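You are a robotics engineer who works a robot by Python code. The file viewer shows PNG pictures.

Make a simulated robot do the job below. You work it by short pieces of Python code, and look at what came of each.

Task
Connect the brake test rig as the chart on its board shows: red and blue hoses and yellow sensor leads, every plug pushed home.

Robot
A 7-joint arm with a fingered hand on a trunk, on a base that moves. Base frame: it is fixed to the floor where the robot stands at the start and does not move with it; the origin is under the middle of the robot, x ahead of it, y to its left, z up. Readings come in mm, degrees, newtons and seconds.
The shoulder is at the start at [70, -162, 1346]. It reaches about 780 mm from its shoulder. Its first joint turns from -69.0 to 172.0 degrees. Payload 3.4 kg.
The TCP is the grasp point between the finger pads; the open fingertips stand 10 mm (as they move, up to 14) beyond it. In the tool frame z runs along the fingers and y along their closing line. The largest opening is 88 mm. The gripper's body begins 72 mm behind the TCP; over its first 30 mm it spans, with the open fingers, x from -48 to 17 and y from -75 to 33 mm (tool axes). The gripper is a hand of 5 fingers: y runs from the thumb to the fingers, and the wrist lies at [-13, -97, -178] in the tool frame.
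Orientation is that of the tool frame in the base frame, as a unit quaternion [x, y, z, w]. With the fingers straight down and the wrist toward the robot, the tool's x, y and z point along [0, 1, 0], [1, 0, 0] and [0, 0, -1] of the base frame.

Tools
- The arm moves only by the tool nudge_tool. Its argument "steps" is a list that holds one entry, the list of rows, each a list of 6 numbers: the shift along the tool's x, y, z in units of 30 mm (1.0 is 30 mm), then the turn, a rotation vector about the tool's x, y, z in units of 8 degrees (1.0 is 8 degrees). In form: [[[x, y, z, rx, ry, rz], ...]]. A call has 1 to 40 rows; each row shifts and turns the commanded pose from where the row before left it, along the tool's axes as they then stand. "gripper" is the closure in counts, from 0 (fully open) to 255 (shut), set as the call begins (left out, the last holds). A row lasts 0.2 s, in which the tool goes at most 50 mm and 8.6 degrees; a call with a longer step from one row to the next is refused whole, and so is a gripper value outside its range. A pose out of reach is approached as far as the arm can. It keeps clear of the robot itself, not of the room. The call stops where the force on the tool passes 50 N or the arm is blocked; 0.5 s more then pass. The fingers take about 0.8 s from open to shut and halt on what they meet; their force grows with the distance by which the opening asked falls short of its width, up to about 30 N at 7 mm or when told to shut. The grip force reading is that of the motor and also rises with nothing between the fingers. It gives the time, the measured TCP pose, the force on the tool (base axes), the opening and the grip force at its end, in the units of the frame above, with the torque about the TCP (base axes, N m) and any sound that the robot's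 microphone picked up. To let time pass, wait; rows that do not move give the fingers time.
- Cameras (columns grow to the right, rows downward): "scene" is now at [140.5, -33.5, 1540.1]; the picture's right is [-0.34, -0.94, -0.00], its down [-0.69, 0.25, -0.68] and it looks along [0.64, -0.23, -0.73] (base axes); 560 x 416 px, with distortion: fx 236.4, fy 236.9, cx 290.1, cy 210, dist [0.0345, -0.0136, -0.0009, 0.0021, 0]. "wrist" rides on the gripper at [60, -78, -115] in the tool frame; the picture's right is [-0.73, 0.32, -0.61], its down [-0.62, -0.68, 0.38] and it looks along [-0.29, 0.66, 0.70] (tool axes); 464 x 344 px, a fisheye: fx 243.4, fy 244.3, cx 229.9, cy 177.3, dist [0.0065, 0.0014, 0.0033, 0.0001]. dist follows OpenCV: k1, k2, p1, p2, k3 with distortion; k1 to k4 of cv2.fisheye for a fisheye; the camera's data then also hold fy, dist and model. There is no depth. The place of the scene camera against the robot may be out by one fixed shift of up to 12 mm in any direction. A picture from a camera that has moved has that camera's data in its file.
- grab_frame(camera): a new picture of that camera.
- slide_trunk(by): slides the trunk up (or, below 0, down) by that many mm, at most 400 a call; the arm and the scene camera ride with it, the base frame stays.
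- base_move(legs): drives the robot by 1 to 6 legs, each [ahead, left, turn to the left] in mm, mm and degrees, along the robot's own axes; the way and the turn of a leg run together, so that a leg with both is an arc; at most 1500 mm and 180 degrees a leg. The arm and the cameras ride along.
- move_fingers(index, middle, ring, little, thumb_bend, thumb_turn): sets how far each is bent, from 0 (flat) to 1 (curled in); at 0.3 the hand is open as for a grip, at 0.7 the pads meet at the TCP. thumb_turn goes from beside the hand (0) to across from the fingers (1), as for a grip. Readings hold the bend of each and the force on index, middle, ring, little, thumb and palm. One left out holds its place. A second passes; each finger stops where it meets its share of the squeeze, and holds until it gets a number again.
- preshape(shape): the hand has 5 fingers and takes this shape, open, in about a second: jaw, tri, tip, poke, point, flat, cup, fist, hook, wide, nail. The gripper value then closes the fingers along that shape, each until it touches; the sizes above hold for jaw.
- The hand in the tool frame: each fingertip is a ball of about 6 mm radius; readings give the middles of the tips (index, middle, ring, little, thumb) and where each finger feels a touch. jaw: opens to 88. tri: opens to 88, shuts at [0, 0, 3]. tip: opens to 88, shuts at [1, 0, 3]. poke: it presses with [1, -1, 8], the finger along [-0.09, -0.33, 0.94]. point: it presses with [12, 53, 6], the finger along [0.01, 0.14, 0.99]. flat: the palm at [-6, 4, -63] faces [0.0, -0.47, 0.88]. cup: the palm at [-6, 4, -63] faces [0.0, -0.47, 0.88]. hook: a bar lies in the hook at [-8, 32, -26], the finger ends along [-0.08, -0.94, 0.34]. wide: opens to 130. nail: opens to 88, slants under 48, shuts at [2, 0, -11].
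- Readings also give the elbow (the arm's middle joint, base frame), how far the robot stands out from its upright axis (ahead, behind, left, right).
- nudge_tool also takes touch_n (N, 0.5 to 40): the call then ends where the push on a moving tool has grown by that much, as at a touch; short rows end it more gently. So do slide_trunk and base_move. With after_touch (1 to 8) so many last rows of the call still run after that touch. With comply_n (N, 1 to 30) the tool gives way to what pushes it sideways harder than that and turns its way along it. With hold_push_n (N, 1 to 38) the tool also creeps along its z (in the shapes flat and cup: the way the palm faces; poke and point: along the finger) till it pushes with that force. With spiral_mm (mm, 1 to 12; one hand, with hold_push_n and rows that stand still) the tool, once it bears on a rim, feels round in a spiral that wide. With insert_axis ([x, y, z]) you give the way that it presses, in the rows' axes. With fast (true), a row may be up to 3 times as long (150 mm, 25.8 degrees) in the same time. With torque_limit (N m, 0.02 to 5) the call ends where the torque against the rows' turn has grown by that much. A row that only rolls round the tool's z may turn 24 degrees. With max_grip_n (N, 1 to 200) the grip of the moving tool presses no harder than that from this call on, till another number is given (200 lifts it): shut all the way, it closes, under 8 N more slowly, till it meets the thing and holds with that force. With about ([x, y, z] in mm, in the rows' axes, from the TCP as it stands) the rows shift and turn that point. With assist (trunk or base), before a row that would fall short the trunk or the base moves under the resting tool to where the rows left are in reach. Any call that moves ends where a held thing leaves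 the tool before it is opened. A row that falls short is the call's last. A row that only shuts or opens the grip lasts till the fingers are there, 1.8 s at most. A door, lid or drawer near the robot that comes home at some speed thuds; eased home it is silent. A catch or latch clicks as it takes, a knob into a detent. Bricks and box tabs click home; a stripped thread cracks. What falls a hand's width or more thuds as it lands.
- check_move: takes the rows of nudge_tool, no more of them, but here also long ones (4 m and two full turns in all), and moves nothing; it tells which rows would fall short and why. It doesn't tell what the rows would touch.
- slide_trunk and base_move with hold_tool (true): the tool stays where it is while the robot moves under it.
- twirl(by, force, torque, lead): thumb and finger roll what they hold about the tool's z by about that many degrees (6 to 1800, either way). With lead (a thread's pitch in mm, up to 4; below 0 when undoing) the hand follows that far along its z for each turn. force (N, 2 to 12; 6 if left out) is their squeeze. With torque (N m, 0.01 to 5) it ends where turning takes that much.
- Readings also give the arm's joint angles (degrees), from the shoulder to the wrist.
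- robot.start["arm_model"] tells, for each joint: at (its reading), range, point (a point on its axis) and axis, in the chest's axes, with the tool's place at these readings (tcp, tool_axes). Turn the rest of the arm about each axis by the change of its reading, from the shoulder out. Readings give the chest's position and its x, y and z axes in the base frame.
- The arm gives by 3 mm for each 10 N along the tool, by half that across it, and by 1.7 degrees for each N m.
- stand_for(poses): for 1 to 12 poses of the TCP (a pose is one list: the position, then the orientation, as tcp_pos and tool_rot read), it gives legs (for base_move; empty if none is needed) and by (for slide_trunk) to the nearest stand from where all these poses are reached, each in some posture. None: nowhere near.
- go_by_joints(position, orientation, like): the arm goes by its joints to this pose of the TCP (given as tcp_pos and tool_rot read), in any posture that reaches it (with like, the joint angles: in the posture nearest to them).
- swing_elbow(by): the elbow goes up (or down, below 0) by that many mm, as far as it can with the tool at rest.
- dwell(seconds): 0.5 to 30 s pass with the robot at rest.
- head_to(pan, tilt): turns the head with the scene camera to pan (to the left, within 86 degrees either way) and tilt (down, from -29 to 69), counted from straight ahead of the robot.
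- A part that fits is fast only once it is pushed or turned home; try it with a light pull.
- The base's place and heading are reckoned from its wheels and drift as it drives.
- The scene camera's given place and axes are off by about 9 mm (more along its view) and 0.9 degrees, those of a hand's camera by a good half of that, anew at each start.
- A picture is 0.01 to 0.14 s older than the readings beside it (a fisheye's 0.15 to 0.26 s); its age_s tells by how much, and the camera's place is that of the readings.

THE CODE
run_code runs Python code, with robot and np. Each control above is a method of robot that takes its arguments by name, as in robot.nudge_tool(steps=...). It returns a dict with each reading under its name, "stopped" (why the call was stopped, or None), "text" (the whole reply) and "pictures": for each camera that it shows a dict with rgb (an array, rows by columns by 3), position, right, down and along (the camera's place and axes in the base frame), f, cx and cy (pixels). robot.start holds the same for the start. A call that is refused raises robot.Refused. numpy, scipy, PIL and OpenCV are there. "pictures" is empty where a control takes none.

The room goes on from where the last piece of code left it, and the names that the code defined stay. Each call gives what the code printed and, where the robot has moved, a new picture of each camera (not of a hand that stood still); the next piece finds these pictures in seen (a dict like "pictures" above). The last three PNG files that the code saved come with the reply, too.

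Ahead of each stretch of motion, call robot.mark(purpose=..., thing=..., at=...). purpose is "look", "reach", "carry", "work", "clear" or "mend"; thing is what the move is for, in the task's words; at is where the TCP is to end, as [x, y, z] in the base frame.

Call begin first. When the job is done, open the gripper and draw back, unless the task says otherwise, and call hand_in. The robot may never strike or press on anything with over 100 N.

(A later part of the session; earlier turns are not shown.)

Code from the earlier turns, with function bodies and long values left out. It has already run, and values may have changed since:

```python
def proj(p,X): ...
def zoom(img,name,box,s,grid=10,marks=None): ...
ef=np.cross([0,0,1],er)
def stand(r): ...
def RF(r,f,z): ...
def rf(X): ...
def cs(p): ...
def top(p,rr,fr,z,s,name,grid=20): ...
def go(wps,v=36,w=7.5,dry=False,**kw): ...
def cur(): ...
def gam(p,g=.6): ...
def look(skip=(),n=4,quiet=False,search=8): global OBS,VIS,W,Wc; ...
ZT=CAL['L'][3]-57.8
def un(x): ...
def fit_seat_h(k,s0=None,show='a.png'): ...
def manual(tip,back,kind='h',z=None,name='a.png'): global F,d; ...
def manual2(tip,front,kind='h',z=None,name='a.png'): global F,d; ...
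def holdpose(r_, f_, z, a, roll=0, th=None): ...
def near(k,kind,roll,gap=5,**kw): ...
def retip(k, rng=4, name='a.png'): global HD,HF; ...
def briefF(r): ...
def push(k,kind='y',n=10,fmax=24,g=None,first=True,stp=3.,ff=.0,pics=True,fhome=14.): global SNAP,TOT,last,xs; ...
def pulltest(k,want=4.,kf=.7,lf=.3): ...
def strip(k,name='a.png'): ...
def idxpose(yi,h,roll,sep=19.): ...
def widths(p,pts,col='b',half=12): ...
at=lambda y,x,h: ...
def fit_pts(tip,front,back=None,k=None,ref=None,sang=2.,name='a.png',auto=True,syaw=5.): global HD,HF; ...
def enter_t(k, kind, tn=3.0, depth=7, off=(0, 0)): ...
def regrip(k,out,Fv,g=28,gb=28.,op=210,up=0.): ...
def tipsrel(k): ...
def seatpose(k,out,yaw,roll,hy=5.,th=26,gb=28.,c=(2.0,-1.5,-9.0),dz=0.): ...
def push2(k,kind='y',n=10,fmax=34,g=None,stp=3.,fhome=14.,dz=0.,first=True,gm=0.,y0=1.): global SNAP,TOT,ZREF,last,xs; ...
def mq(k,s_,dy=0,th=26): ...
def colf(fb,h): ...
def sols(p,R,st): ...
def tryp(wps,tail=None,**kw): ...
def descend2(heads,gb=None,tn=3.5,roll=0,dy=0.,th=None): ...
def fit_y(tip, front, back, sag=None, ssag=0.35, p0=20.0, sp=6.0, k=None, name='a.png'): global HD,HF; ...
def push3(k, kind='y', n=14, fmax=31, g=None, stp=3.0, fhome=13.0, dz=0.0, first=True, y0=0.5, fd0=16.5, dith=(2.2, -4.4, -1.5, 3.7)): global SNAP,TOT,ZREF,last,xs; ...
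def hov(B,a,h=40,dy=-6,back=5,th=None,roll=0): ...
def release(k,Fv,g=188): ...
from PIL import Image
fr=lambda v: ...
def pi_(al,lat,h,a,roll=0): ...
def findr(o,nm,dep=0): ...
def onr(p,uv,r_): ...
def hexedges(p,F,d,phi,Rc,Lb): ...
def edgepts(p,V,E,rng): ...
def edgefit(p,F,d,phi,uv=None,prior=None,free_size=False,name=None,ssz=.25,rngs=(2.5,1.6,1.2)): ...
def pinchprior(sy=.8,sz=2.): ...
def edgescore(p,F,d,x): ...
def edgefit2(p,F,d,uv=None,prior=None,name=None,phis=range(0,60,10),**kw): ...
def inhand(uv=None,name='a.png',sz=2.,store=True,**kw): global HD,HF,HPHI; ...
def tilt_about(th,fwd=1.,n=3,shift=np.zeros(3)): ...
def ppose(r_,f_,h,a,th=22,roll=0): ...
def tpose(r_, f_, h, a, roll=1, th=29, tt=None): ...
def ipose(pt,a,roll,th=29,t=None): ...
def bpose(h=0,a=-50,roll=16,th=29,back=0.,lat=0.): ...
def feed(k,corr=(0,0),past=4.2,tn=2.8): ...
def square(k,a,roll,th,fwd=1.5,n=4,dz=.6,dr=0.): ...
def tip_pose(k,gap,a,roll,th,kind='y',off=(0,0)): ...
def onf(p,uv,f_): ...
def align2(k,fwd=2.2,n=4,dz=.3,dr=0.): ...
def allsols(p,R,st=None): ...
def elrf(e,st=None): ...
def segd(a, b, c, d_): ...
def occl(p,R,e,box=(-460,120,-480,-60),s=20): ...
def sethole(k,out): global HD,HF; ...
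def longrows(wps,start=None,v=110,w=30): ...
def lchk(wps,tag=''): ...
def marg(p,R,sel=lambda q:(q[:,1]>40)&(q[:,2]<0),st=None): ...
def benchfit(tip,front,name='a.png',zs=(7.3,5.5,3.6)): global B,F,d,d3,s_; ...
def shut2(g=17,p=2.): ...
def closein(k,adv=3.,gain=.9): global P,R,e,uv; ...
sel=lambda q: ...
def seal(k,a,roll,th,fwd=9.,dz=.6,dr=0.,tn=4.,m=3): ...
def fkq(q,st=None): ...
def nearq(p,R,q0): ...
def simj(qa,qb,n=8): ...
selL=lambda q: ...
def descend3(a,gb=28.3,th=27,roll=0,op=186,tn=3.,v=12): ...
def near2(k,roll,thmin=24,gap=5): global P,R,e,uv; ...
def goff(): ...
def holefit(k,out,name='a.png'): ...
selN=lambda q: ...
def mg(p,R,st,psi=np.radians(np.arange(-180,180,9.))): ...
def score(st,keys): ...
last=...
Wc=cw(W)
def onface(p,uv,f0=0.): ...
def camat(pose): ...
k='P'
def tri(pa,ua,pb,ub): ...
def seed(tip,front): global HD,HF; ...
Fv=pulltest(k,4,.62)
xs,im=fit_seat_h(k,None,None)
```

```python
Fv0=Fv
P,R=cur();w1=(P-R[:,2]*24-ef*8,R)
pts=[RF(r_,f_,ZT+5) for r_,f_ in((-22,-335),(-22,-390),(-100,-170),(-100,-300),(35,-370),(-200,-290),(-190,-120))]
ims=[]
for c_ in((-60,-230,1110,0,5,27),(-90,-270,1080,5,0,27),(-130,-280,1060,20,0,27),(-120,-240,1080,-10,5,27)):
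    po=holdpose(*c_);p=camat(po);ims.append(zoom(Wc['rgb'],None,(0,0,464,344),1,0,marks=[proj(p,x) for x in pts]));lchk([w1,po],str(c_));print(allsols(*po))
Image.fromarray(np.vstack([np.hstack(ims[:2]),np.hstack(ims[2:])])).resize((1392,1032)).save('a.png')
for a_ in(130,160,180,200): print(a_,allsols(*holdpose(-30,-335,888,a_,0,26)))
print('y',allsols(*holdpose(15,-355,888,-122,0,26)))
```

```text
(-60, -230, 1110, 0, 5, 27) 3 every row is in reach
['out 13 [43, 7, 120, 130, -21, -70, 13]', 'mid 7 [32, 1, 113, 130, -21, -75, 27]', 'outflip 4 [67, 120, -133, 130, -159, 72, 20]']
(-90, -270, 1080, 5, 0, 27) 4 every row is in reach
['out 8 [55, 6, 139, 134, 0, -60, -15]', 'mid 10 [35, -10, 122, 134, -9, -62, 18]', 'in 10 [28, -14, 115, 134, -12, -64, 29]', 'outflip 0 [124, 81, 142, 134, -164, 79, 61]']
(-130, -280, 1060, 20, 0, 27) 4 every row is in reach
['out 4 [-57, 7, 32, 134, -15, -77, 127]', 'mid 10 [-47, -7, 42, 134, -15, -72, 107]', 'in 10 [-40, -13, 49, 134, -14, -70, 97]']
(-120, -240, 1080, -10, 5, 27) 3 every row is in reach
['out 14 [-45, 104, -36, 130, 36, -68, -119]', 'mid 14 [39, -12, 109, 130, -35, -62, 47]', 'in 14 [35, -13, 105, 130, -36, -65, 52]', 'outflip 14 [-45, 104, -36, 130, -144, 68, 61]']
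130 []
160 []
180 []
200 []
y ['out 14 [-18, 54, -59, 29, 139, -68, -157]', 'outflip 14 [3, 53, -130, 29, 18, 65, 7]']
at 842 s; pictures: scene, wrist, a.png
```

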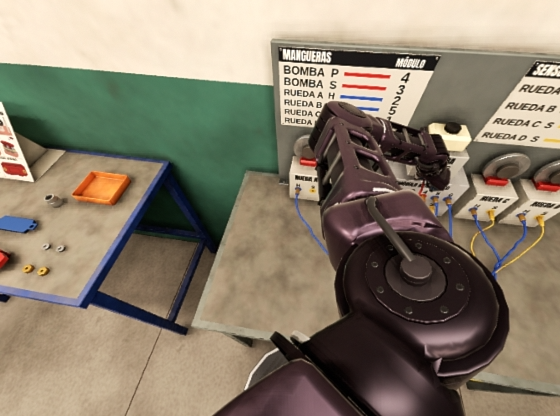

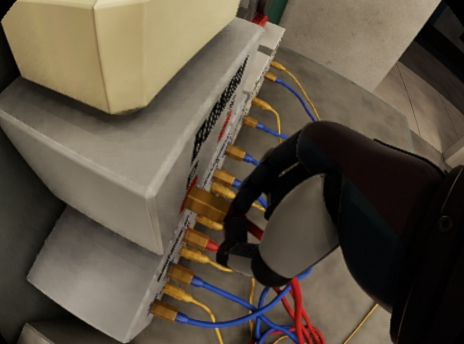

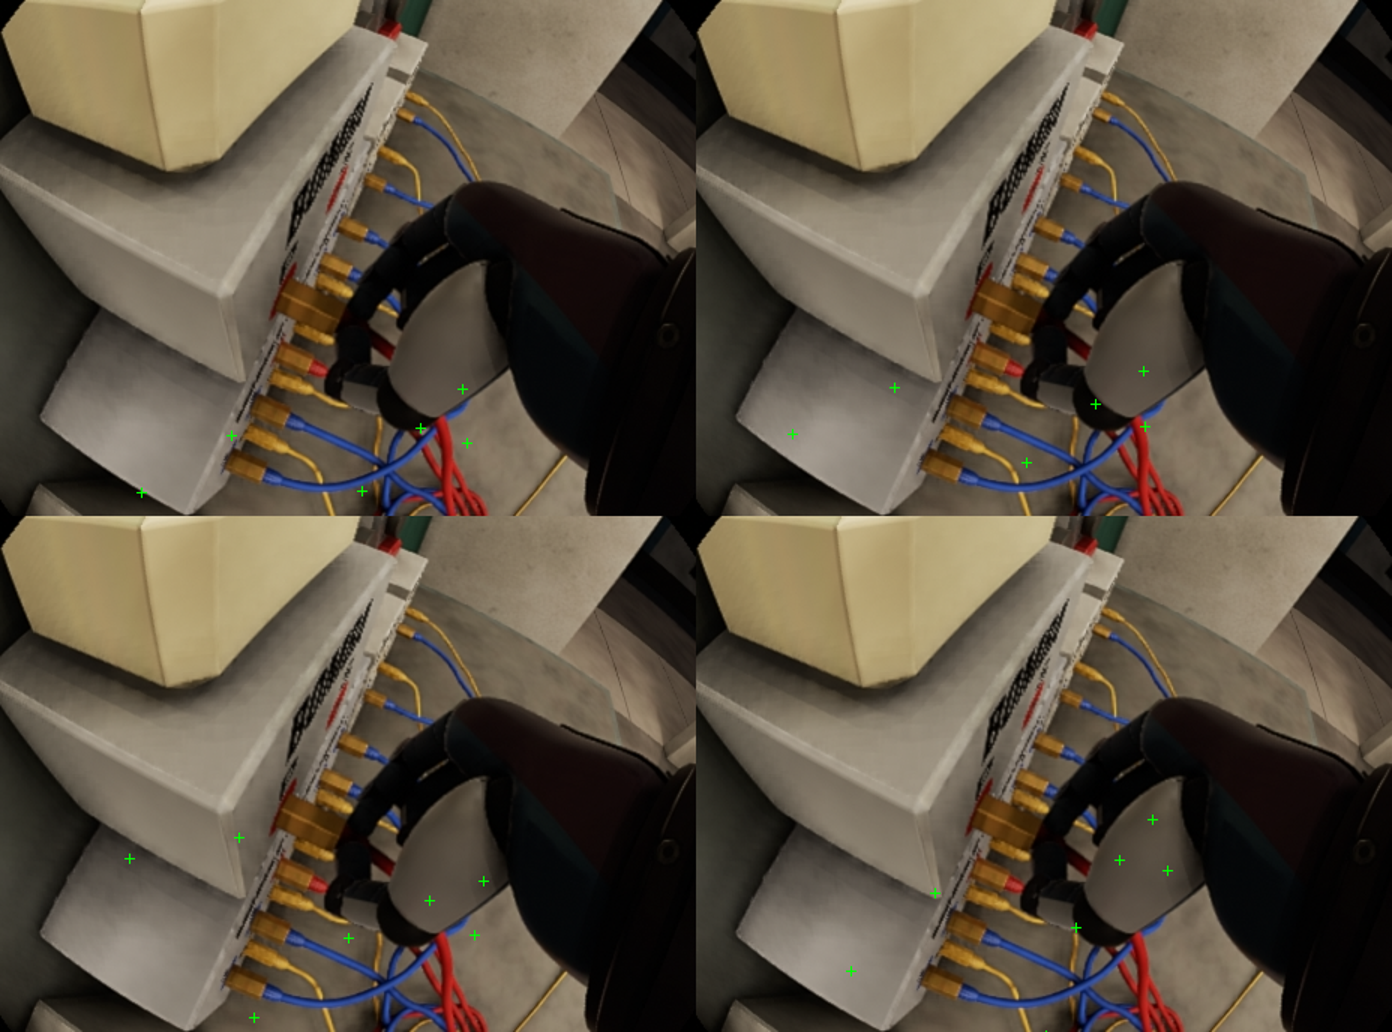

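```python
ims=[];wa=holdpose(-20,-100,1150,15,6,27)
for c_ in((20,-200,1110,60,0,27),(30,-230,1070,80,0,27),(0,-180,1130,50,-10,27),(40,-250,1040,90,0,25)):
    po=holdpose(*c_);p=camat(po);ims.append(zoom(Wc['rgb'],None,(0,0,464,344),1,0,marks=[proj(p,x) for x in pts]));lchk([w1,wa,po],str(c_));print(allsols(*po))
Image.fromarray(np.vstack([np.hstack(ims[:2]),np.hstack(ims[2:])])).resize((1392,1032)).save('a.png')
st=stand(last);print(st)
for zc in(1400,1350,1300,1250):
  for a_ in(130,160,180,200): print(zc,a_,allsols(*holdpose(-60,-300,888,a_,0,26),st=st[:3]+(zc,)))
```

```text
(20, -200, 1110, 60, 0, 27) 4 every row is in reach
['out 24 [-41, 8, 89, 99, 60, -61, 15]', 'outflip 15 [2, 99, -126, 99, 124, 69, 68]']
(30, -230, 1070, 80, 0, 27) 5 every row is in reach
['out 20 [-45, 10, 87, 82, 83, -63, -19]', 'outflip 12 [-39, 10, 94, 82, -103, 70, 159]']
(0, -180, 1130, 50, -10, 27) 4 every row is in reach
['out 31 [-34, 3, 87, 111, 40, -55, 30]', 'outflip 24 [-38, 4, 84, 111, -140, 53, -146]']
(40, -250, 1040, 90, 0, 25) 5 every row is in reach
['out 18 [-48, 13, 83, 71, 92, -65, -38]', 'outflip 18 [-48, 13, 83, 71, -88, 65, 142]']
(np.float64(-297.6200610113249), np.float64(-685.9765348338573), np.float64(56.871235957623014), np.float64(1444.7))
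1400 130 ['out 23 [137, 117, 123, 54, -122, -63, -131]', 'outflip 23 [137, 117, 123, 54, 58, 63, 49]']
1400 160 ['out 12 [-30, 62, -66, 38, -148, -72, -131]', 'outflip 16 [-42, 56, -27, 38, 0, 69, 60]']
1400 180 ['out 5 [-35, 55, -21, 32, 155, -76, -123]', 'outflip 7 [-28, 60, -51, 32, 1, 75, 50]']
1400 200 ['out 6 [2, 64, -112, 35, -155, -76, -149]', 'outflip 8 [-14, 64, -74, 35, -1, 74, 39]']
1350 130 ['out 18 [130, 106, 120, 69, -111, -67, -140]', 'outflip 18 [130, 106, 120, 69, 69, 67, 40]']
1350 160 ['out 17 [-45, 74, -56, 58, -142, -67, -138]', 'outflip 17 [-45, 74, -56, 58, 38, 67, 42]']
1350 180 ['out 13 [-17, 77, -88, 55, -149, -70, -145]', 'outflip 18 [-47, 73, -42, 55, 10, 67, 45]']
1350 200 ['out 12 [-54, 66, -8, 57, 147, -71, -124]', 'outflip 18 [-32, 77, -55, 57, -2, 66, 40]']
1300 130 ['out 10 [107, 98, 137, 81, -107, -71, -144]', 'outflip 10 [107, 98, 137, 81, 73, 71, 36]']
1300 160 ['out 14 [118, 96, 131, 71, -132, -70, -145]', 'outflip 14 [118, 96, 131, 71, 48, 70, 35]']
1300 180 ['out 15 [-44, 87, -62, 69, -148, -68, -148]', 'outflip 16 [-44, 87, -62, 69, 32, 68, 32]']
1300 200 ['outflip 20 [24, 89, -126, 70, 15, 65, 30]']
1250 130 ['out 5 [-59, 14, 70, 90, 105, -77, -52]', 'outflip 5 [-59, 14, 70, 90, -75, 77, 128]']
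1250 160 ['out 10 [98, 140, -135, 81, 138, -68, -87]', 'outflip 10 [98, 140, -135, 81, -42, 68, 93]']
1250 180 ['out 15 [8, 97, -116, 78, -149, -69, -149]', 'outflip 16 [27, 98, -131, 78, 26, 67, 34]']
1250 200 ['out 10 [117, 79, 128, 79, -150, -69, -162]', 'outflip 22 [26, 100, -120, 79, 4, 64, 36]']
at 842 s; pictures: scene, wrist, a.png
```

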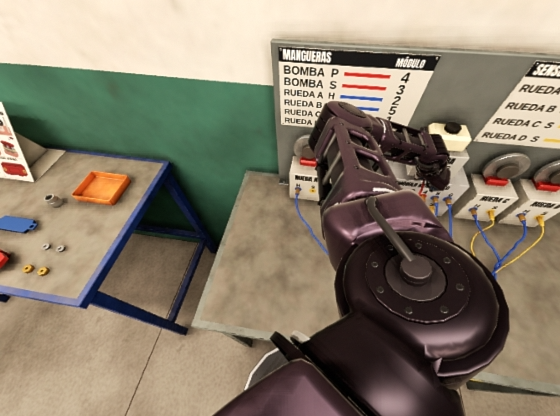

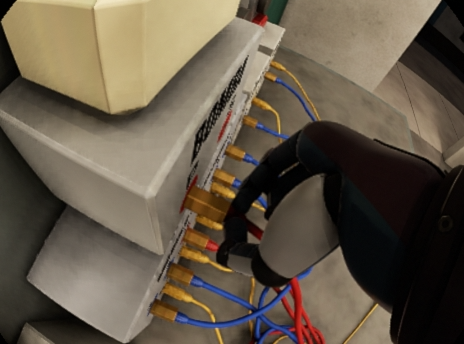

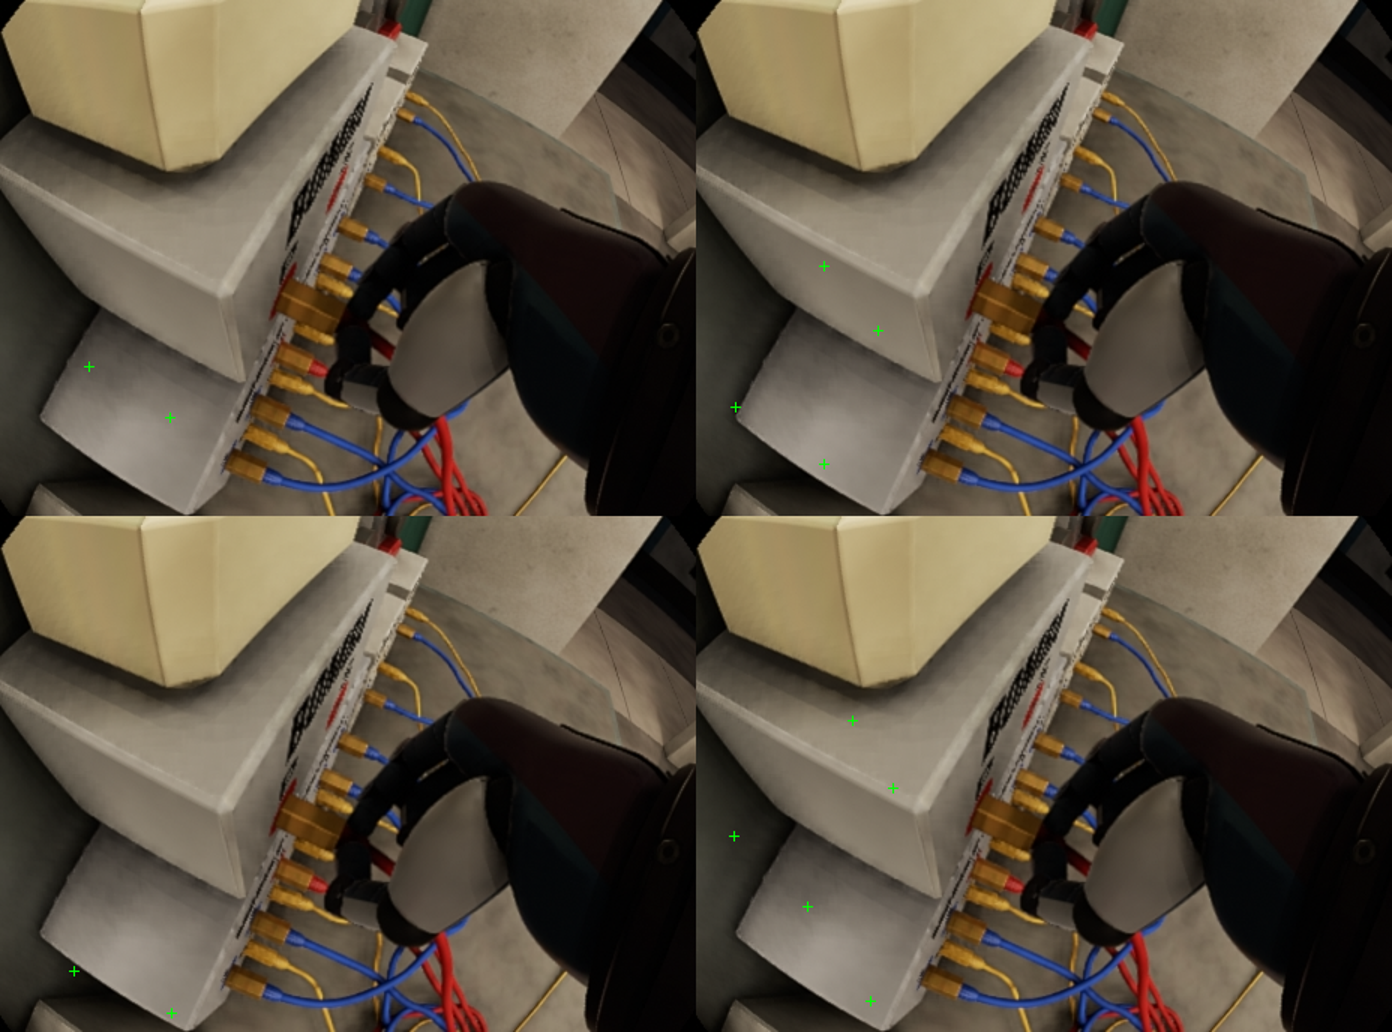

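```python
ims=[];wa=holdpose(-30,-110,1150,10,6,27)
for c_ in((-30,-350,1030,60,0,27),(-10,-380,1000,85,0,25),(-80,-330,1020,40,0,22),(-190,-250,1040,0,5,27)):
    po=holdpose(*c_);p=camat(po);ims.append(zoom(Wc['rgb'],None,(0,0,464,344),1,0,marks=[proj(p,x) for x in pts]));lchk([w1,wa,po],str(c_));print(allsols(*po))
Image.fromarray(np.vstack([np.hstack(ims[:2]),np.hstack(ims[2:])])).resize((1392,1032)).save('a.png')
top(gam(Wc,.7),(-200,200),(-420,-40),ZT+7,3,'c.png',20)
```

```text
(-30, -350, 1030, 60, 0, 27) 5 every row is in reach
['out 2 [100, 112, 145, 108, -57, -78, -144]', 'in 8 [-17, -17, 113, 108, 60, -73, -17]', 'outflip 2 [100, 112, 145, 108, 123, 78, 36]']
(-10, -380, 1000, 85, 0, 25) 5 every row is in reach
['out 9 [106, 119, 138, 89, -81, -72, -146]', 'mid 16 [-49, -12, 80, 89, 93, -58, -42]', 'outflip 9 [106, 119, 138, 89, 99, 72, 34]']
(-80, -330, 1020, 40, 0, 22) 5 every row is in reach
['mid 4 [22, -10, 138, 123, 28, -78, -26]', 'in 10 [16, -15, 131, 123, 30, -73, -17]']
(-190, -250, 1040, 0, 5, 27) 5 every row is in reach
['mid 10 [64, -10, 136, 127, -10, -38, 4]', 'in 14 [61, -13, 133, 127, -14, -39, 11]']
at 842 s; pictures: scene, wrist, a.png, c.png
```

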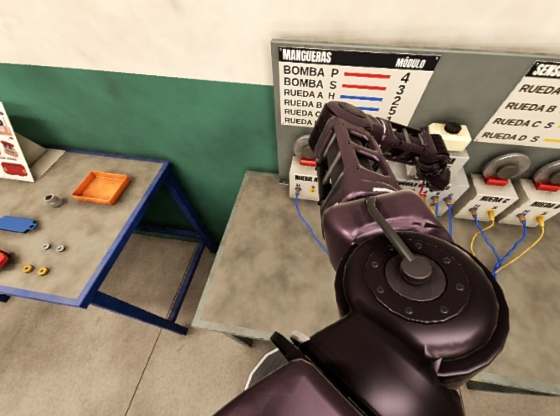

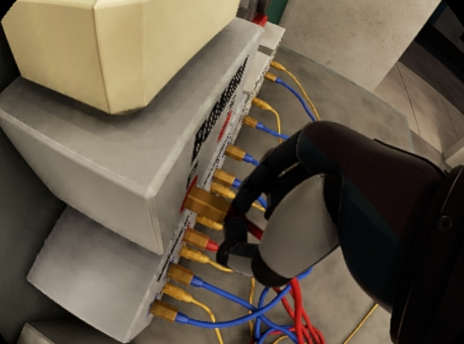

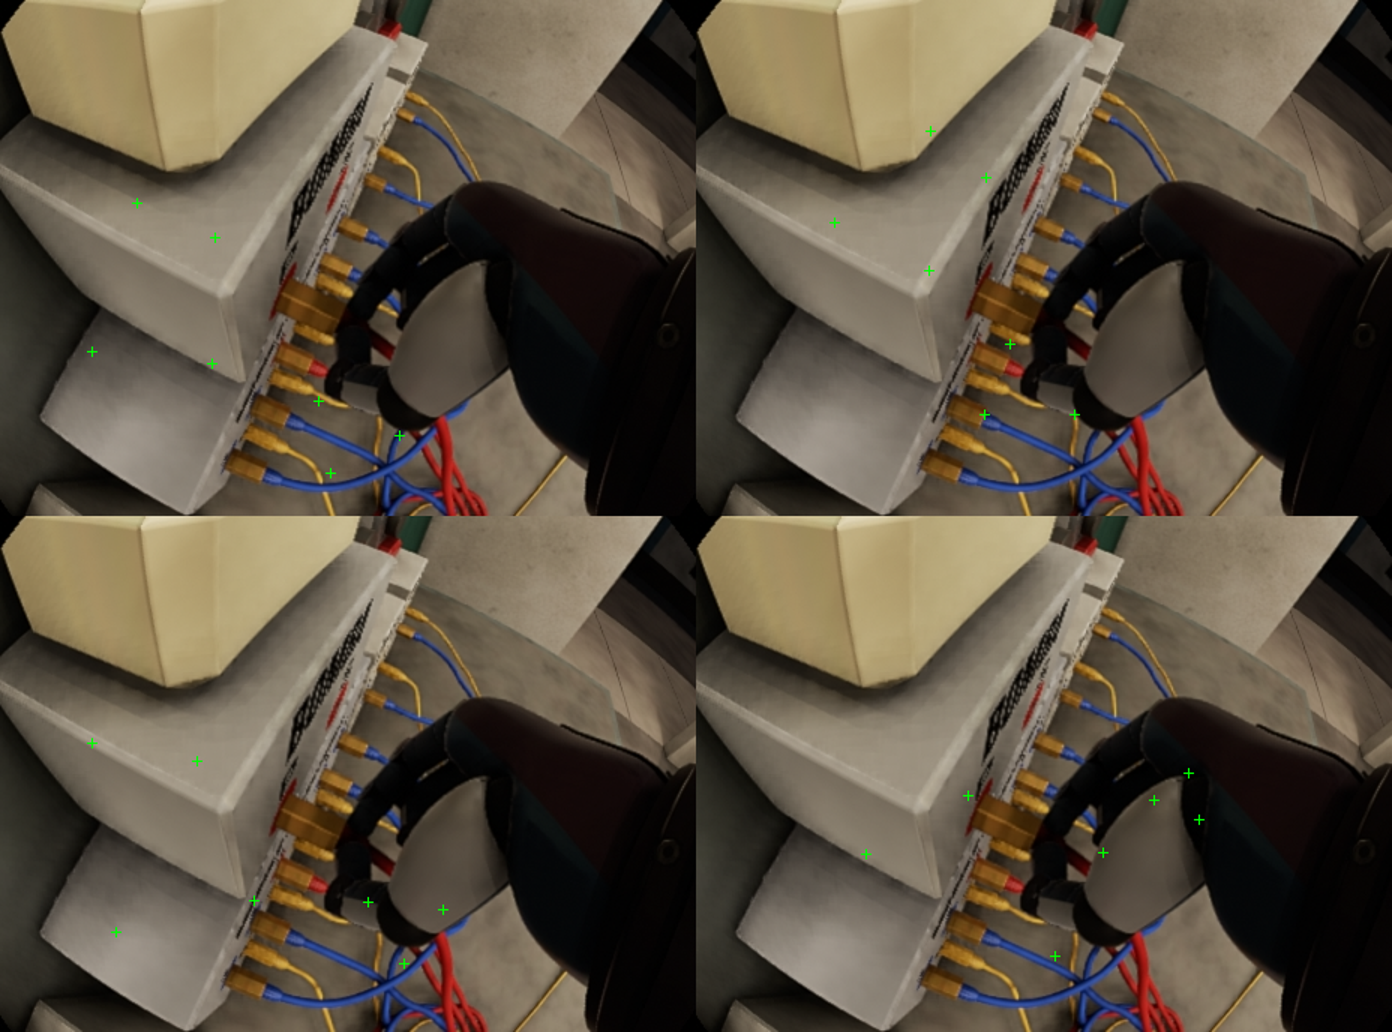

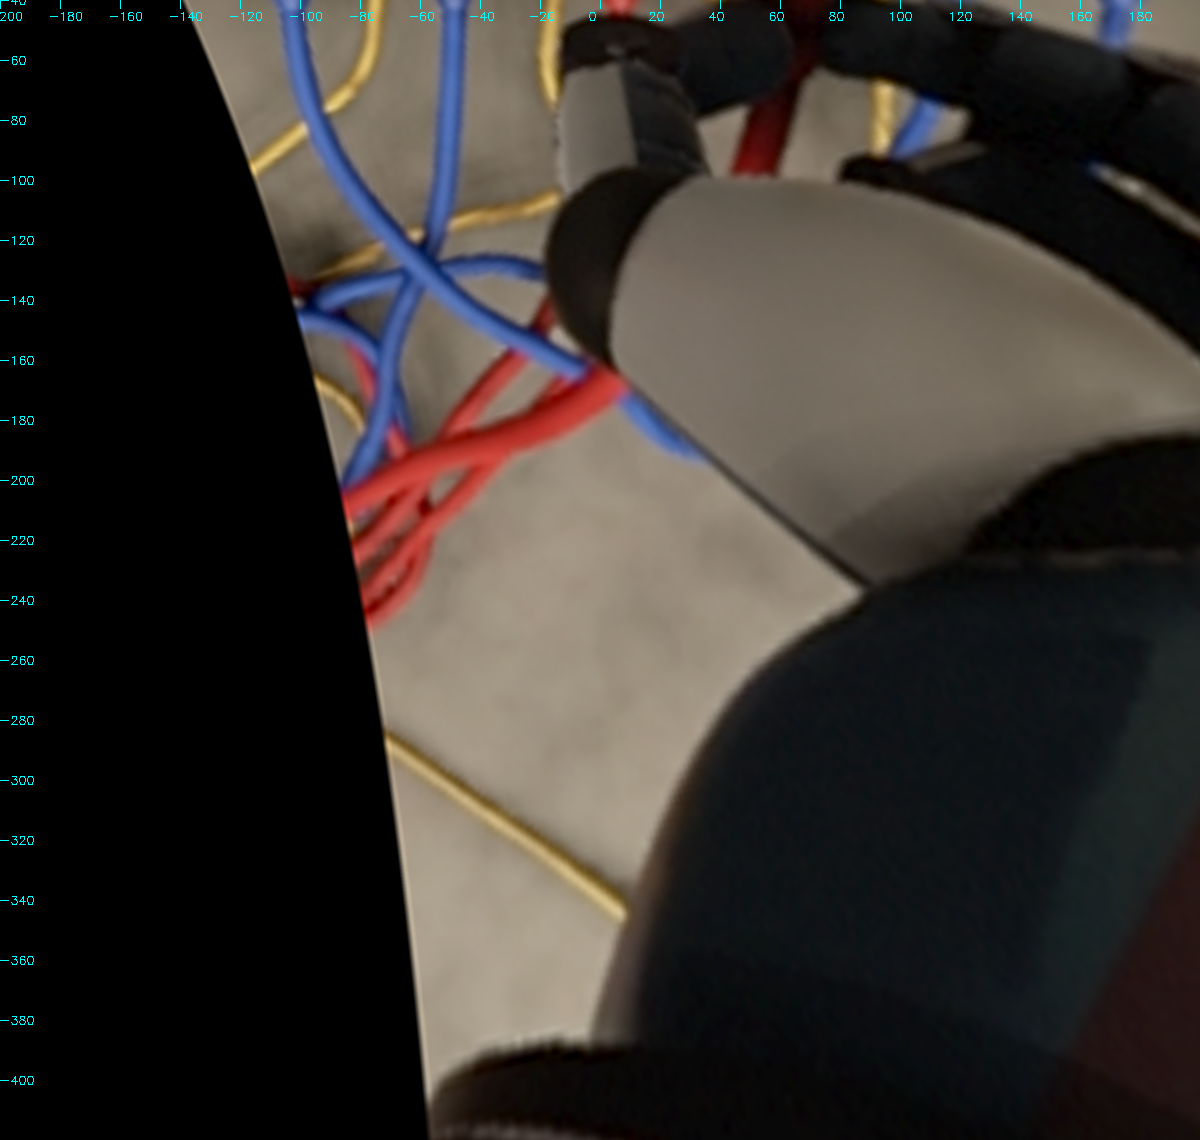

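```python
pts=[RF(r_,f_,ZT+5) for r_,f_ in((-80,-240),(-130,-280),(-170,-320),(-100,-340),(-200,-260),(-100,-170))]
ims=[]
for c_ in((-110,-170,1140,5,5,27),(-120,-260,1090,15,5,20),(-90,-300,1060,35,5,22),(-60,-330,1050,55,5,25)):
    po=holdpose(*c_);p=camat(po);ims.append(zoom(Wc['rgb'],None,(0,0,464,344),1,0,marks=[proj(p,x) for x in pts]));lchk([w1,wa,po],str(c_));print(allsols(*po))
Image.fromarray(np.vstack([np.hstack(ims[:2]),np.hstack(ims[2:])])).resize((1392,1032)).save('a.png')
for a_ in(100,120,140): print(a_,allsols(*holdpose(-130,-280,888,a_,0,26)))
```

```text
(-110, -170, 1140, 5, 5, 27) 3 every row is in reach
['out 15 [50, 5, 108, 128, -33, -68, 17]', 'mid 6 [38, 2, 100, 128, -32, -76, 30]', 'outflip 13 [46, 3, 105, 128, 147, 71, -159]']
(-120, -260, 1090, 15, 5, 20) 4 every row is in reach
['out 7 [130, 72, 134, 136, 11, -68, -123]', 'mid 7 [41, -6, 120, 136, -14, -74, 4]', 'in 0 [20, -14, 103, 136, -14, -80, 28]']
(-90, -300, 1060, 35, 5, 22) 5 every row is in reach
['out 3 [23, 93, -129, 131, -19, -78, -136]', 'mid 13 [-53, -11, 56, 131, 12, -59, 80]', 'in 13 [-49, -13, 59, 131, 14, -60, 74]', 'outflip 2 [23, 93, -129, 131, 161, 78, 44]']
(-60, -330, 1050, 55, 5, 25) 5 every row is in reach
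['mid 1 [-64, -11, 56, 120, 44, -34, 46]', 'in 9 [-53, -17, 68, 120, 50, -44, 31]']
100 ['out 34 [-32, 3, 64, 70, 86, -50, -52]', 'mid 36 [-29, 2, 68, 70, 82, -53, -53]', 'outflip 34 [-31, 61, -65, 70, 97, 53, 34]']
120 ['out 35 [-28, 61, -66, 59, -107, -52, -137]', 'outflip 37 [-28, 61, -66, 59, 73, 52, 43]']
140 ['out 31 [-22, 60, -70, 47, -130, -57, -129]', 'outflip 32 [-25, 59, -63, 47, 44, 55, 53]']
at 842 s; pictures: scene, wrist, a.png
```

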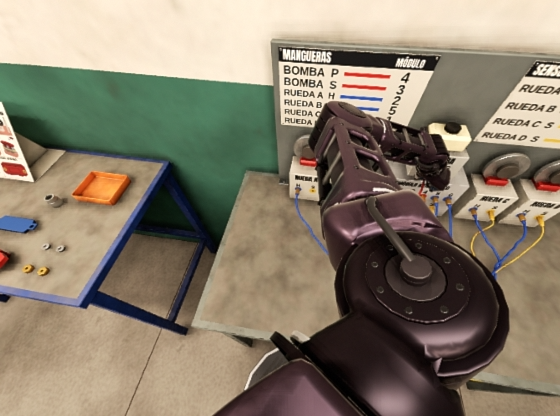

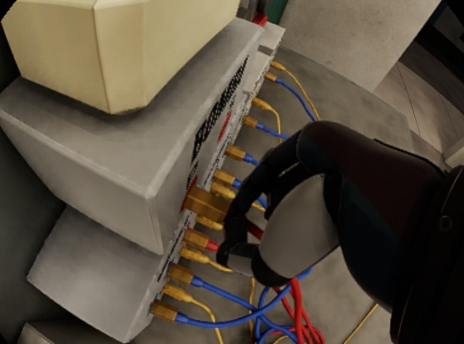

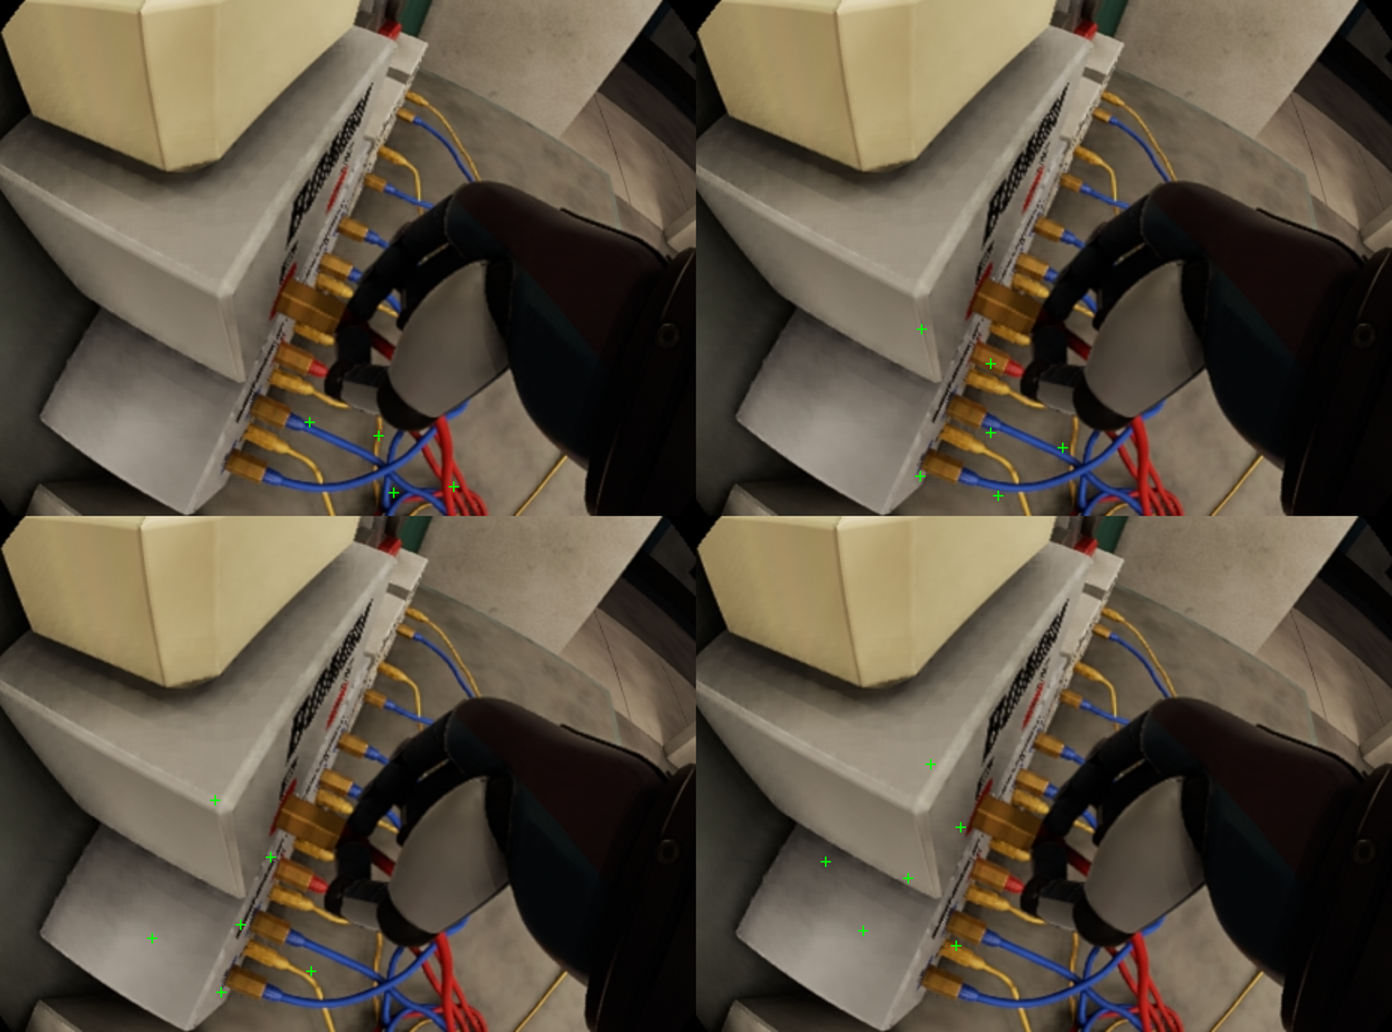

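```python
release(k,Fv0,208)
P,R=cur();w1=(P-R[:,2]*24-ef*8,R);po=holdpose(-80,-305,1050,42,5,23);wb=holdpose(-55,-215,1120,24,6,25)
robot.mark(purpose='clear',thing='plug in BOMBA P',at=po[0].tolist())
if tryp([w1,wa,wb,po],v=30,w=6): go([w1,wa,wb,po],v=30,w=6)
look(n=10);zoom(gam(Wc,.7)['rgb'],'b.png',(40,60,320,344),4,grid=20)
top(gam(Wc,.7),(-340,140),(-420,-40),ZT+7,3,'c.png',20);WTANG=Wc
```

```text
t 843.0 tcp [ -31.5  -29.8 1083.2] F [0.1 0.1 0.1] w 18.9 ff [0.0, 0.0, 0.0, 0.0, 0.1, 0.1] tips [1.3, 15.2, -10.9] [1.7, -14.7, -12.6] q [73, 42, 124, 79, -69, -33, 23] el [-315. -221. 1367.] zc 1444.7 | None ["joints allow a turn about the tool's z of: [70.0, -150.0]"]
12 every row is in reach
t 846.0 tcp [ -80.9 -302.  1039.5] F [-0.2 -0.2  0.2] w 17.8 ff [0.1, 0.0, 0.1, 0.0, 0.0, 0.0] tips [1.9, 14.6, -10.2] [1.7, -14.4, -12.7] q [100, 90, 148, 126, -27, -80, -133] el [ -92. -266. 1415.] zc 1444.4 | None ["joints allow a turn about the tool's z of: [100.0, 0.0]"]
vis [ -81.1 -302.1 1040.2] cam [-137.9 -340.7 1173. ] {} []
at 846 s; pictures: scene, wrist, b.png, c.png
```

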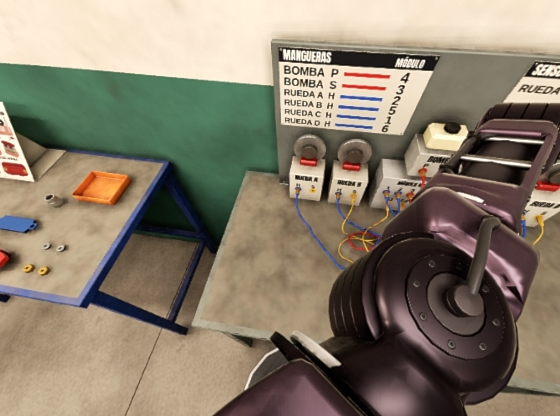

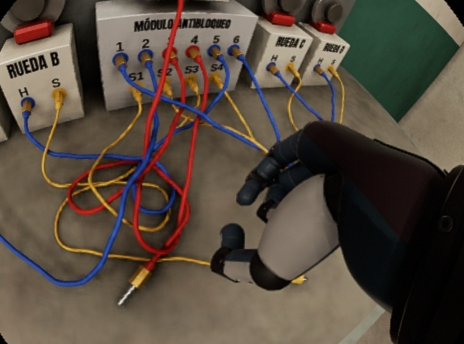

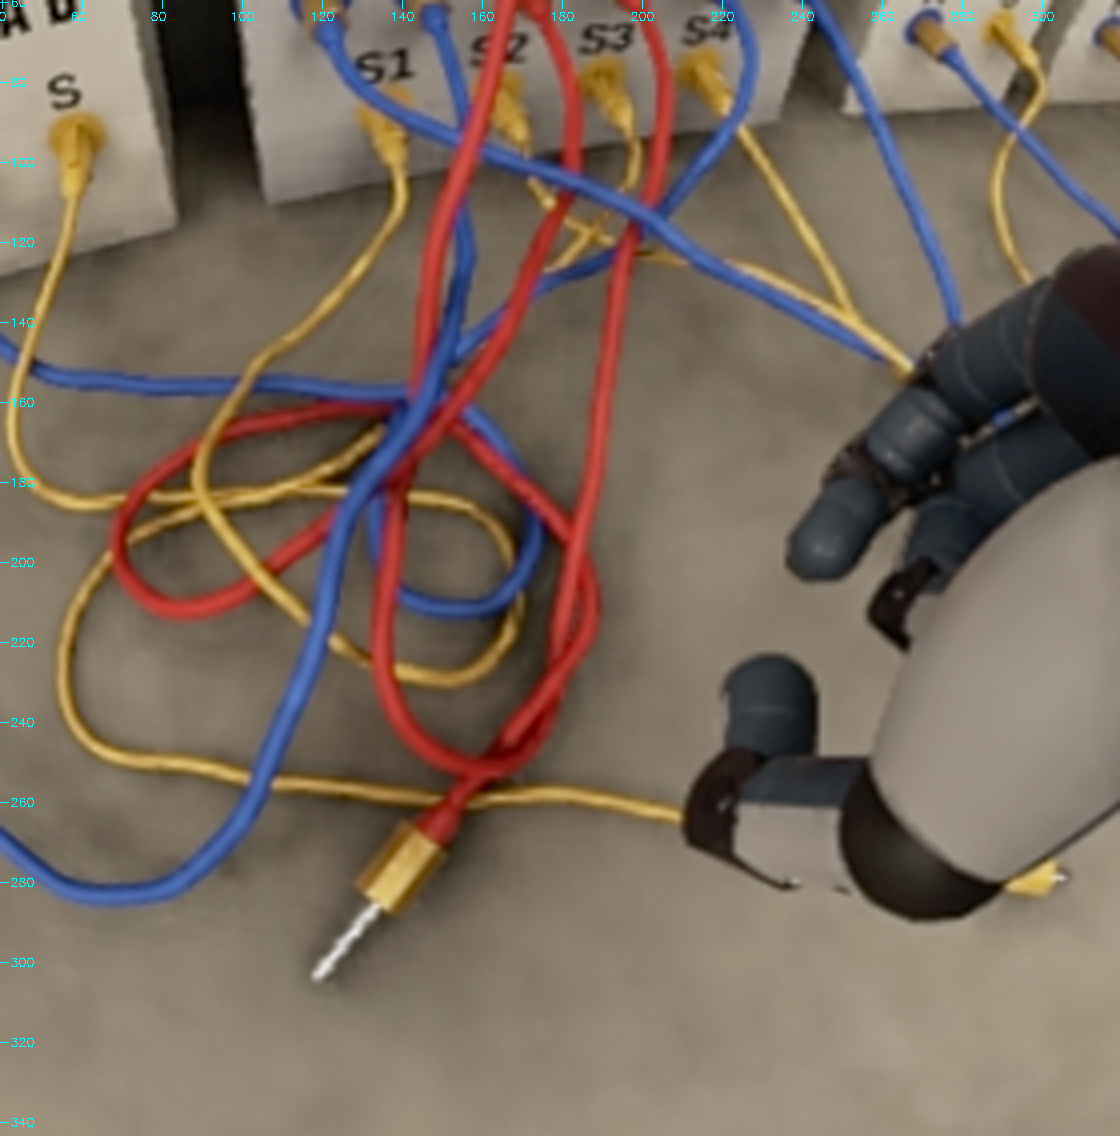

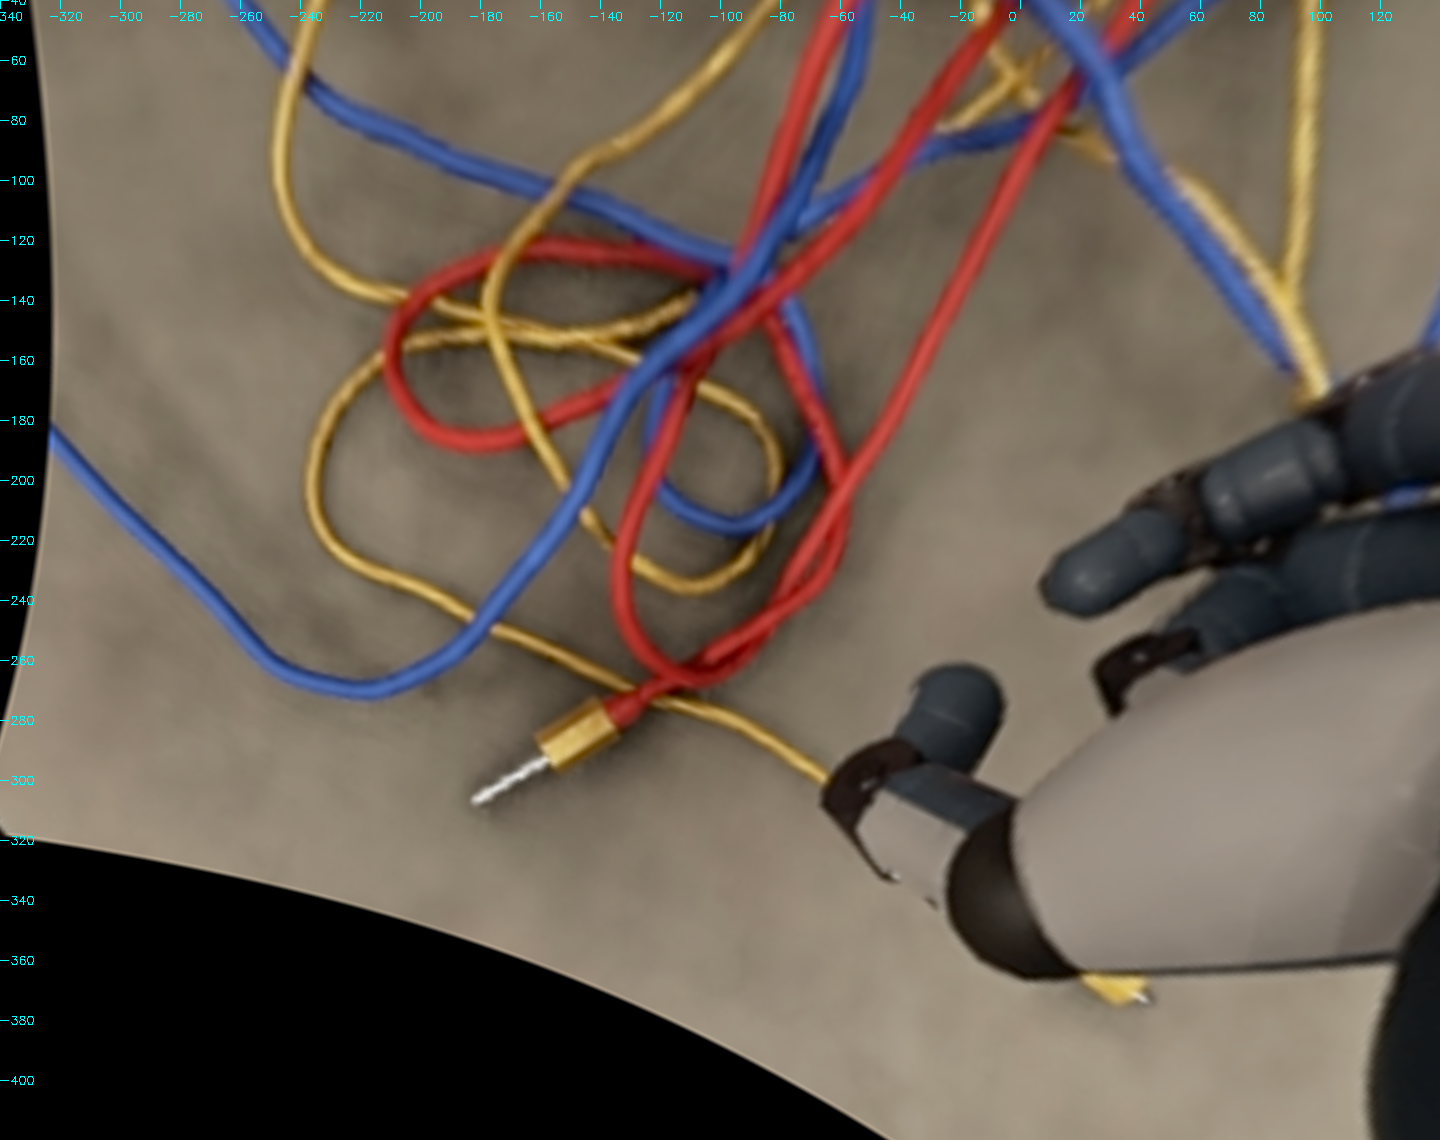

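```python
k='S'
Bb=RF(-132,-277,ZT+9);w4=hov(Bb,121,42,th=26,back=8)
pk=holdpose(-132,-277,890,121,0,24)
carS=[holdpose(*c) for c in((-160,-294,912,121,0,28),(-300,-378,965,119,0,36),(-250,-375,1020,98,0,38),(-130,-325,1070,58,2,36),(-10,-235,1092,20,6,32),(29,-130,1090,2,10,25),(29,-60,1086,0,10,18),(29,-50,1094,0,10,25),(29,-22,1094,0,10,25))]
mid=[holdpose(-95,-295,1000,85,0,25)]
lchk(mid+[w4,pk]+carS)
for p_ in [w4,pk]+carS: print(rf(p_[0]).round(),allsols(*p_))
```

```text
18 would fall short: row 8, 11, 12, 13, 14, 15 (row 8: joint 1, 7 at its end (1 is at the shoulder); short by 13.0 mm and 0.0 degrees; another posture of the arm reaches the last pose; with assist the robot looks for a place from which the rows are in reach)
[-125. -280.  921.] ['out 30 [-32, 70, -69, 71, -101, -57, -141]', 'outflip 31 [-32, 70, -69, 71, 79, 57, 39]']
[-135. -278.  879.] ['out 32 [-29, 62, -64, 61, -107, -50, -139]', 'outflip 36 [-29, 62, -64, 61, 73, 50, 41]']
[-163. -296.  902.] ['out 28 [-35, 66, -57, 73, -106, -49, -144]', 'outflip 36 [-29, 67, -67, 73, 79, 52, 36]']
[-305. -380.  955.] ['out 12 [-53, 7, 25, 108, 86, -30, -28]', 'mid 21 [-43, -9, 42, 108, 77, -51, -33]', 'in 13 [-38, -14, 49, 108, 73, -60, -36]', 'outflip 36 [-21, 70, -71, 108, 103, 52, 3]']
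[-255. -375. 1010.] ['out 2 [-18, 75, -88, 119, -69, -79, -169]', 'mid 5 [-60, -8, 36, 119, 82, -29, -16]', 'in 10 [-55, -14, 44, 119, 80, -39, -18]', 'outflip 14 [-45, 72, -56, 119, 108, 70, 7]']
[-134. -322. 1060.] ['in 5 [-57, -19, 57, 127, 50, -32, 37]']
[ -12. -231. 1082.] ['out 22 [11, 102, -120, 119, -21, -63, -112]', 'mid 23 [-41, -3, 76, 119, 21, -63, 80]', 'outflip 4 [-8, 100, -104, 119, 159, 65, 72]']
[  27. -127. 1079.] ['out 31 [132, 72, 115, 96, -12, -24, -87]', 'outflip 17 [63, 116, -130, 96, -144, 36, 2]']
[  27.  -58. 1075.] ['out 30 [45, 41, 116, 74, -54, -56, 30]', 'outflip 58 [1, 101, -87, 74, -96, 19, -25]']
[  27.  -47. 1083.] ['out 32 [42, 39, 114, 76, -45, -56, 32]', 'outflip 45 [19, 102, -99, 76, -118, 21, -4]']
[  27.  -19. 1083.] ['out 34 [41, 42, 113, 68, -49, -54, 39]', 'outflip 52 [-10, 99, -75, 68, -98, 17, -18]']
at 846 s; pictures: scene, wrist
```

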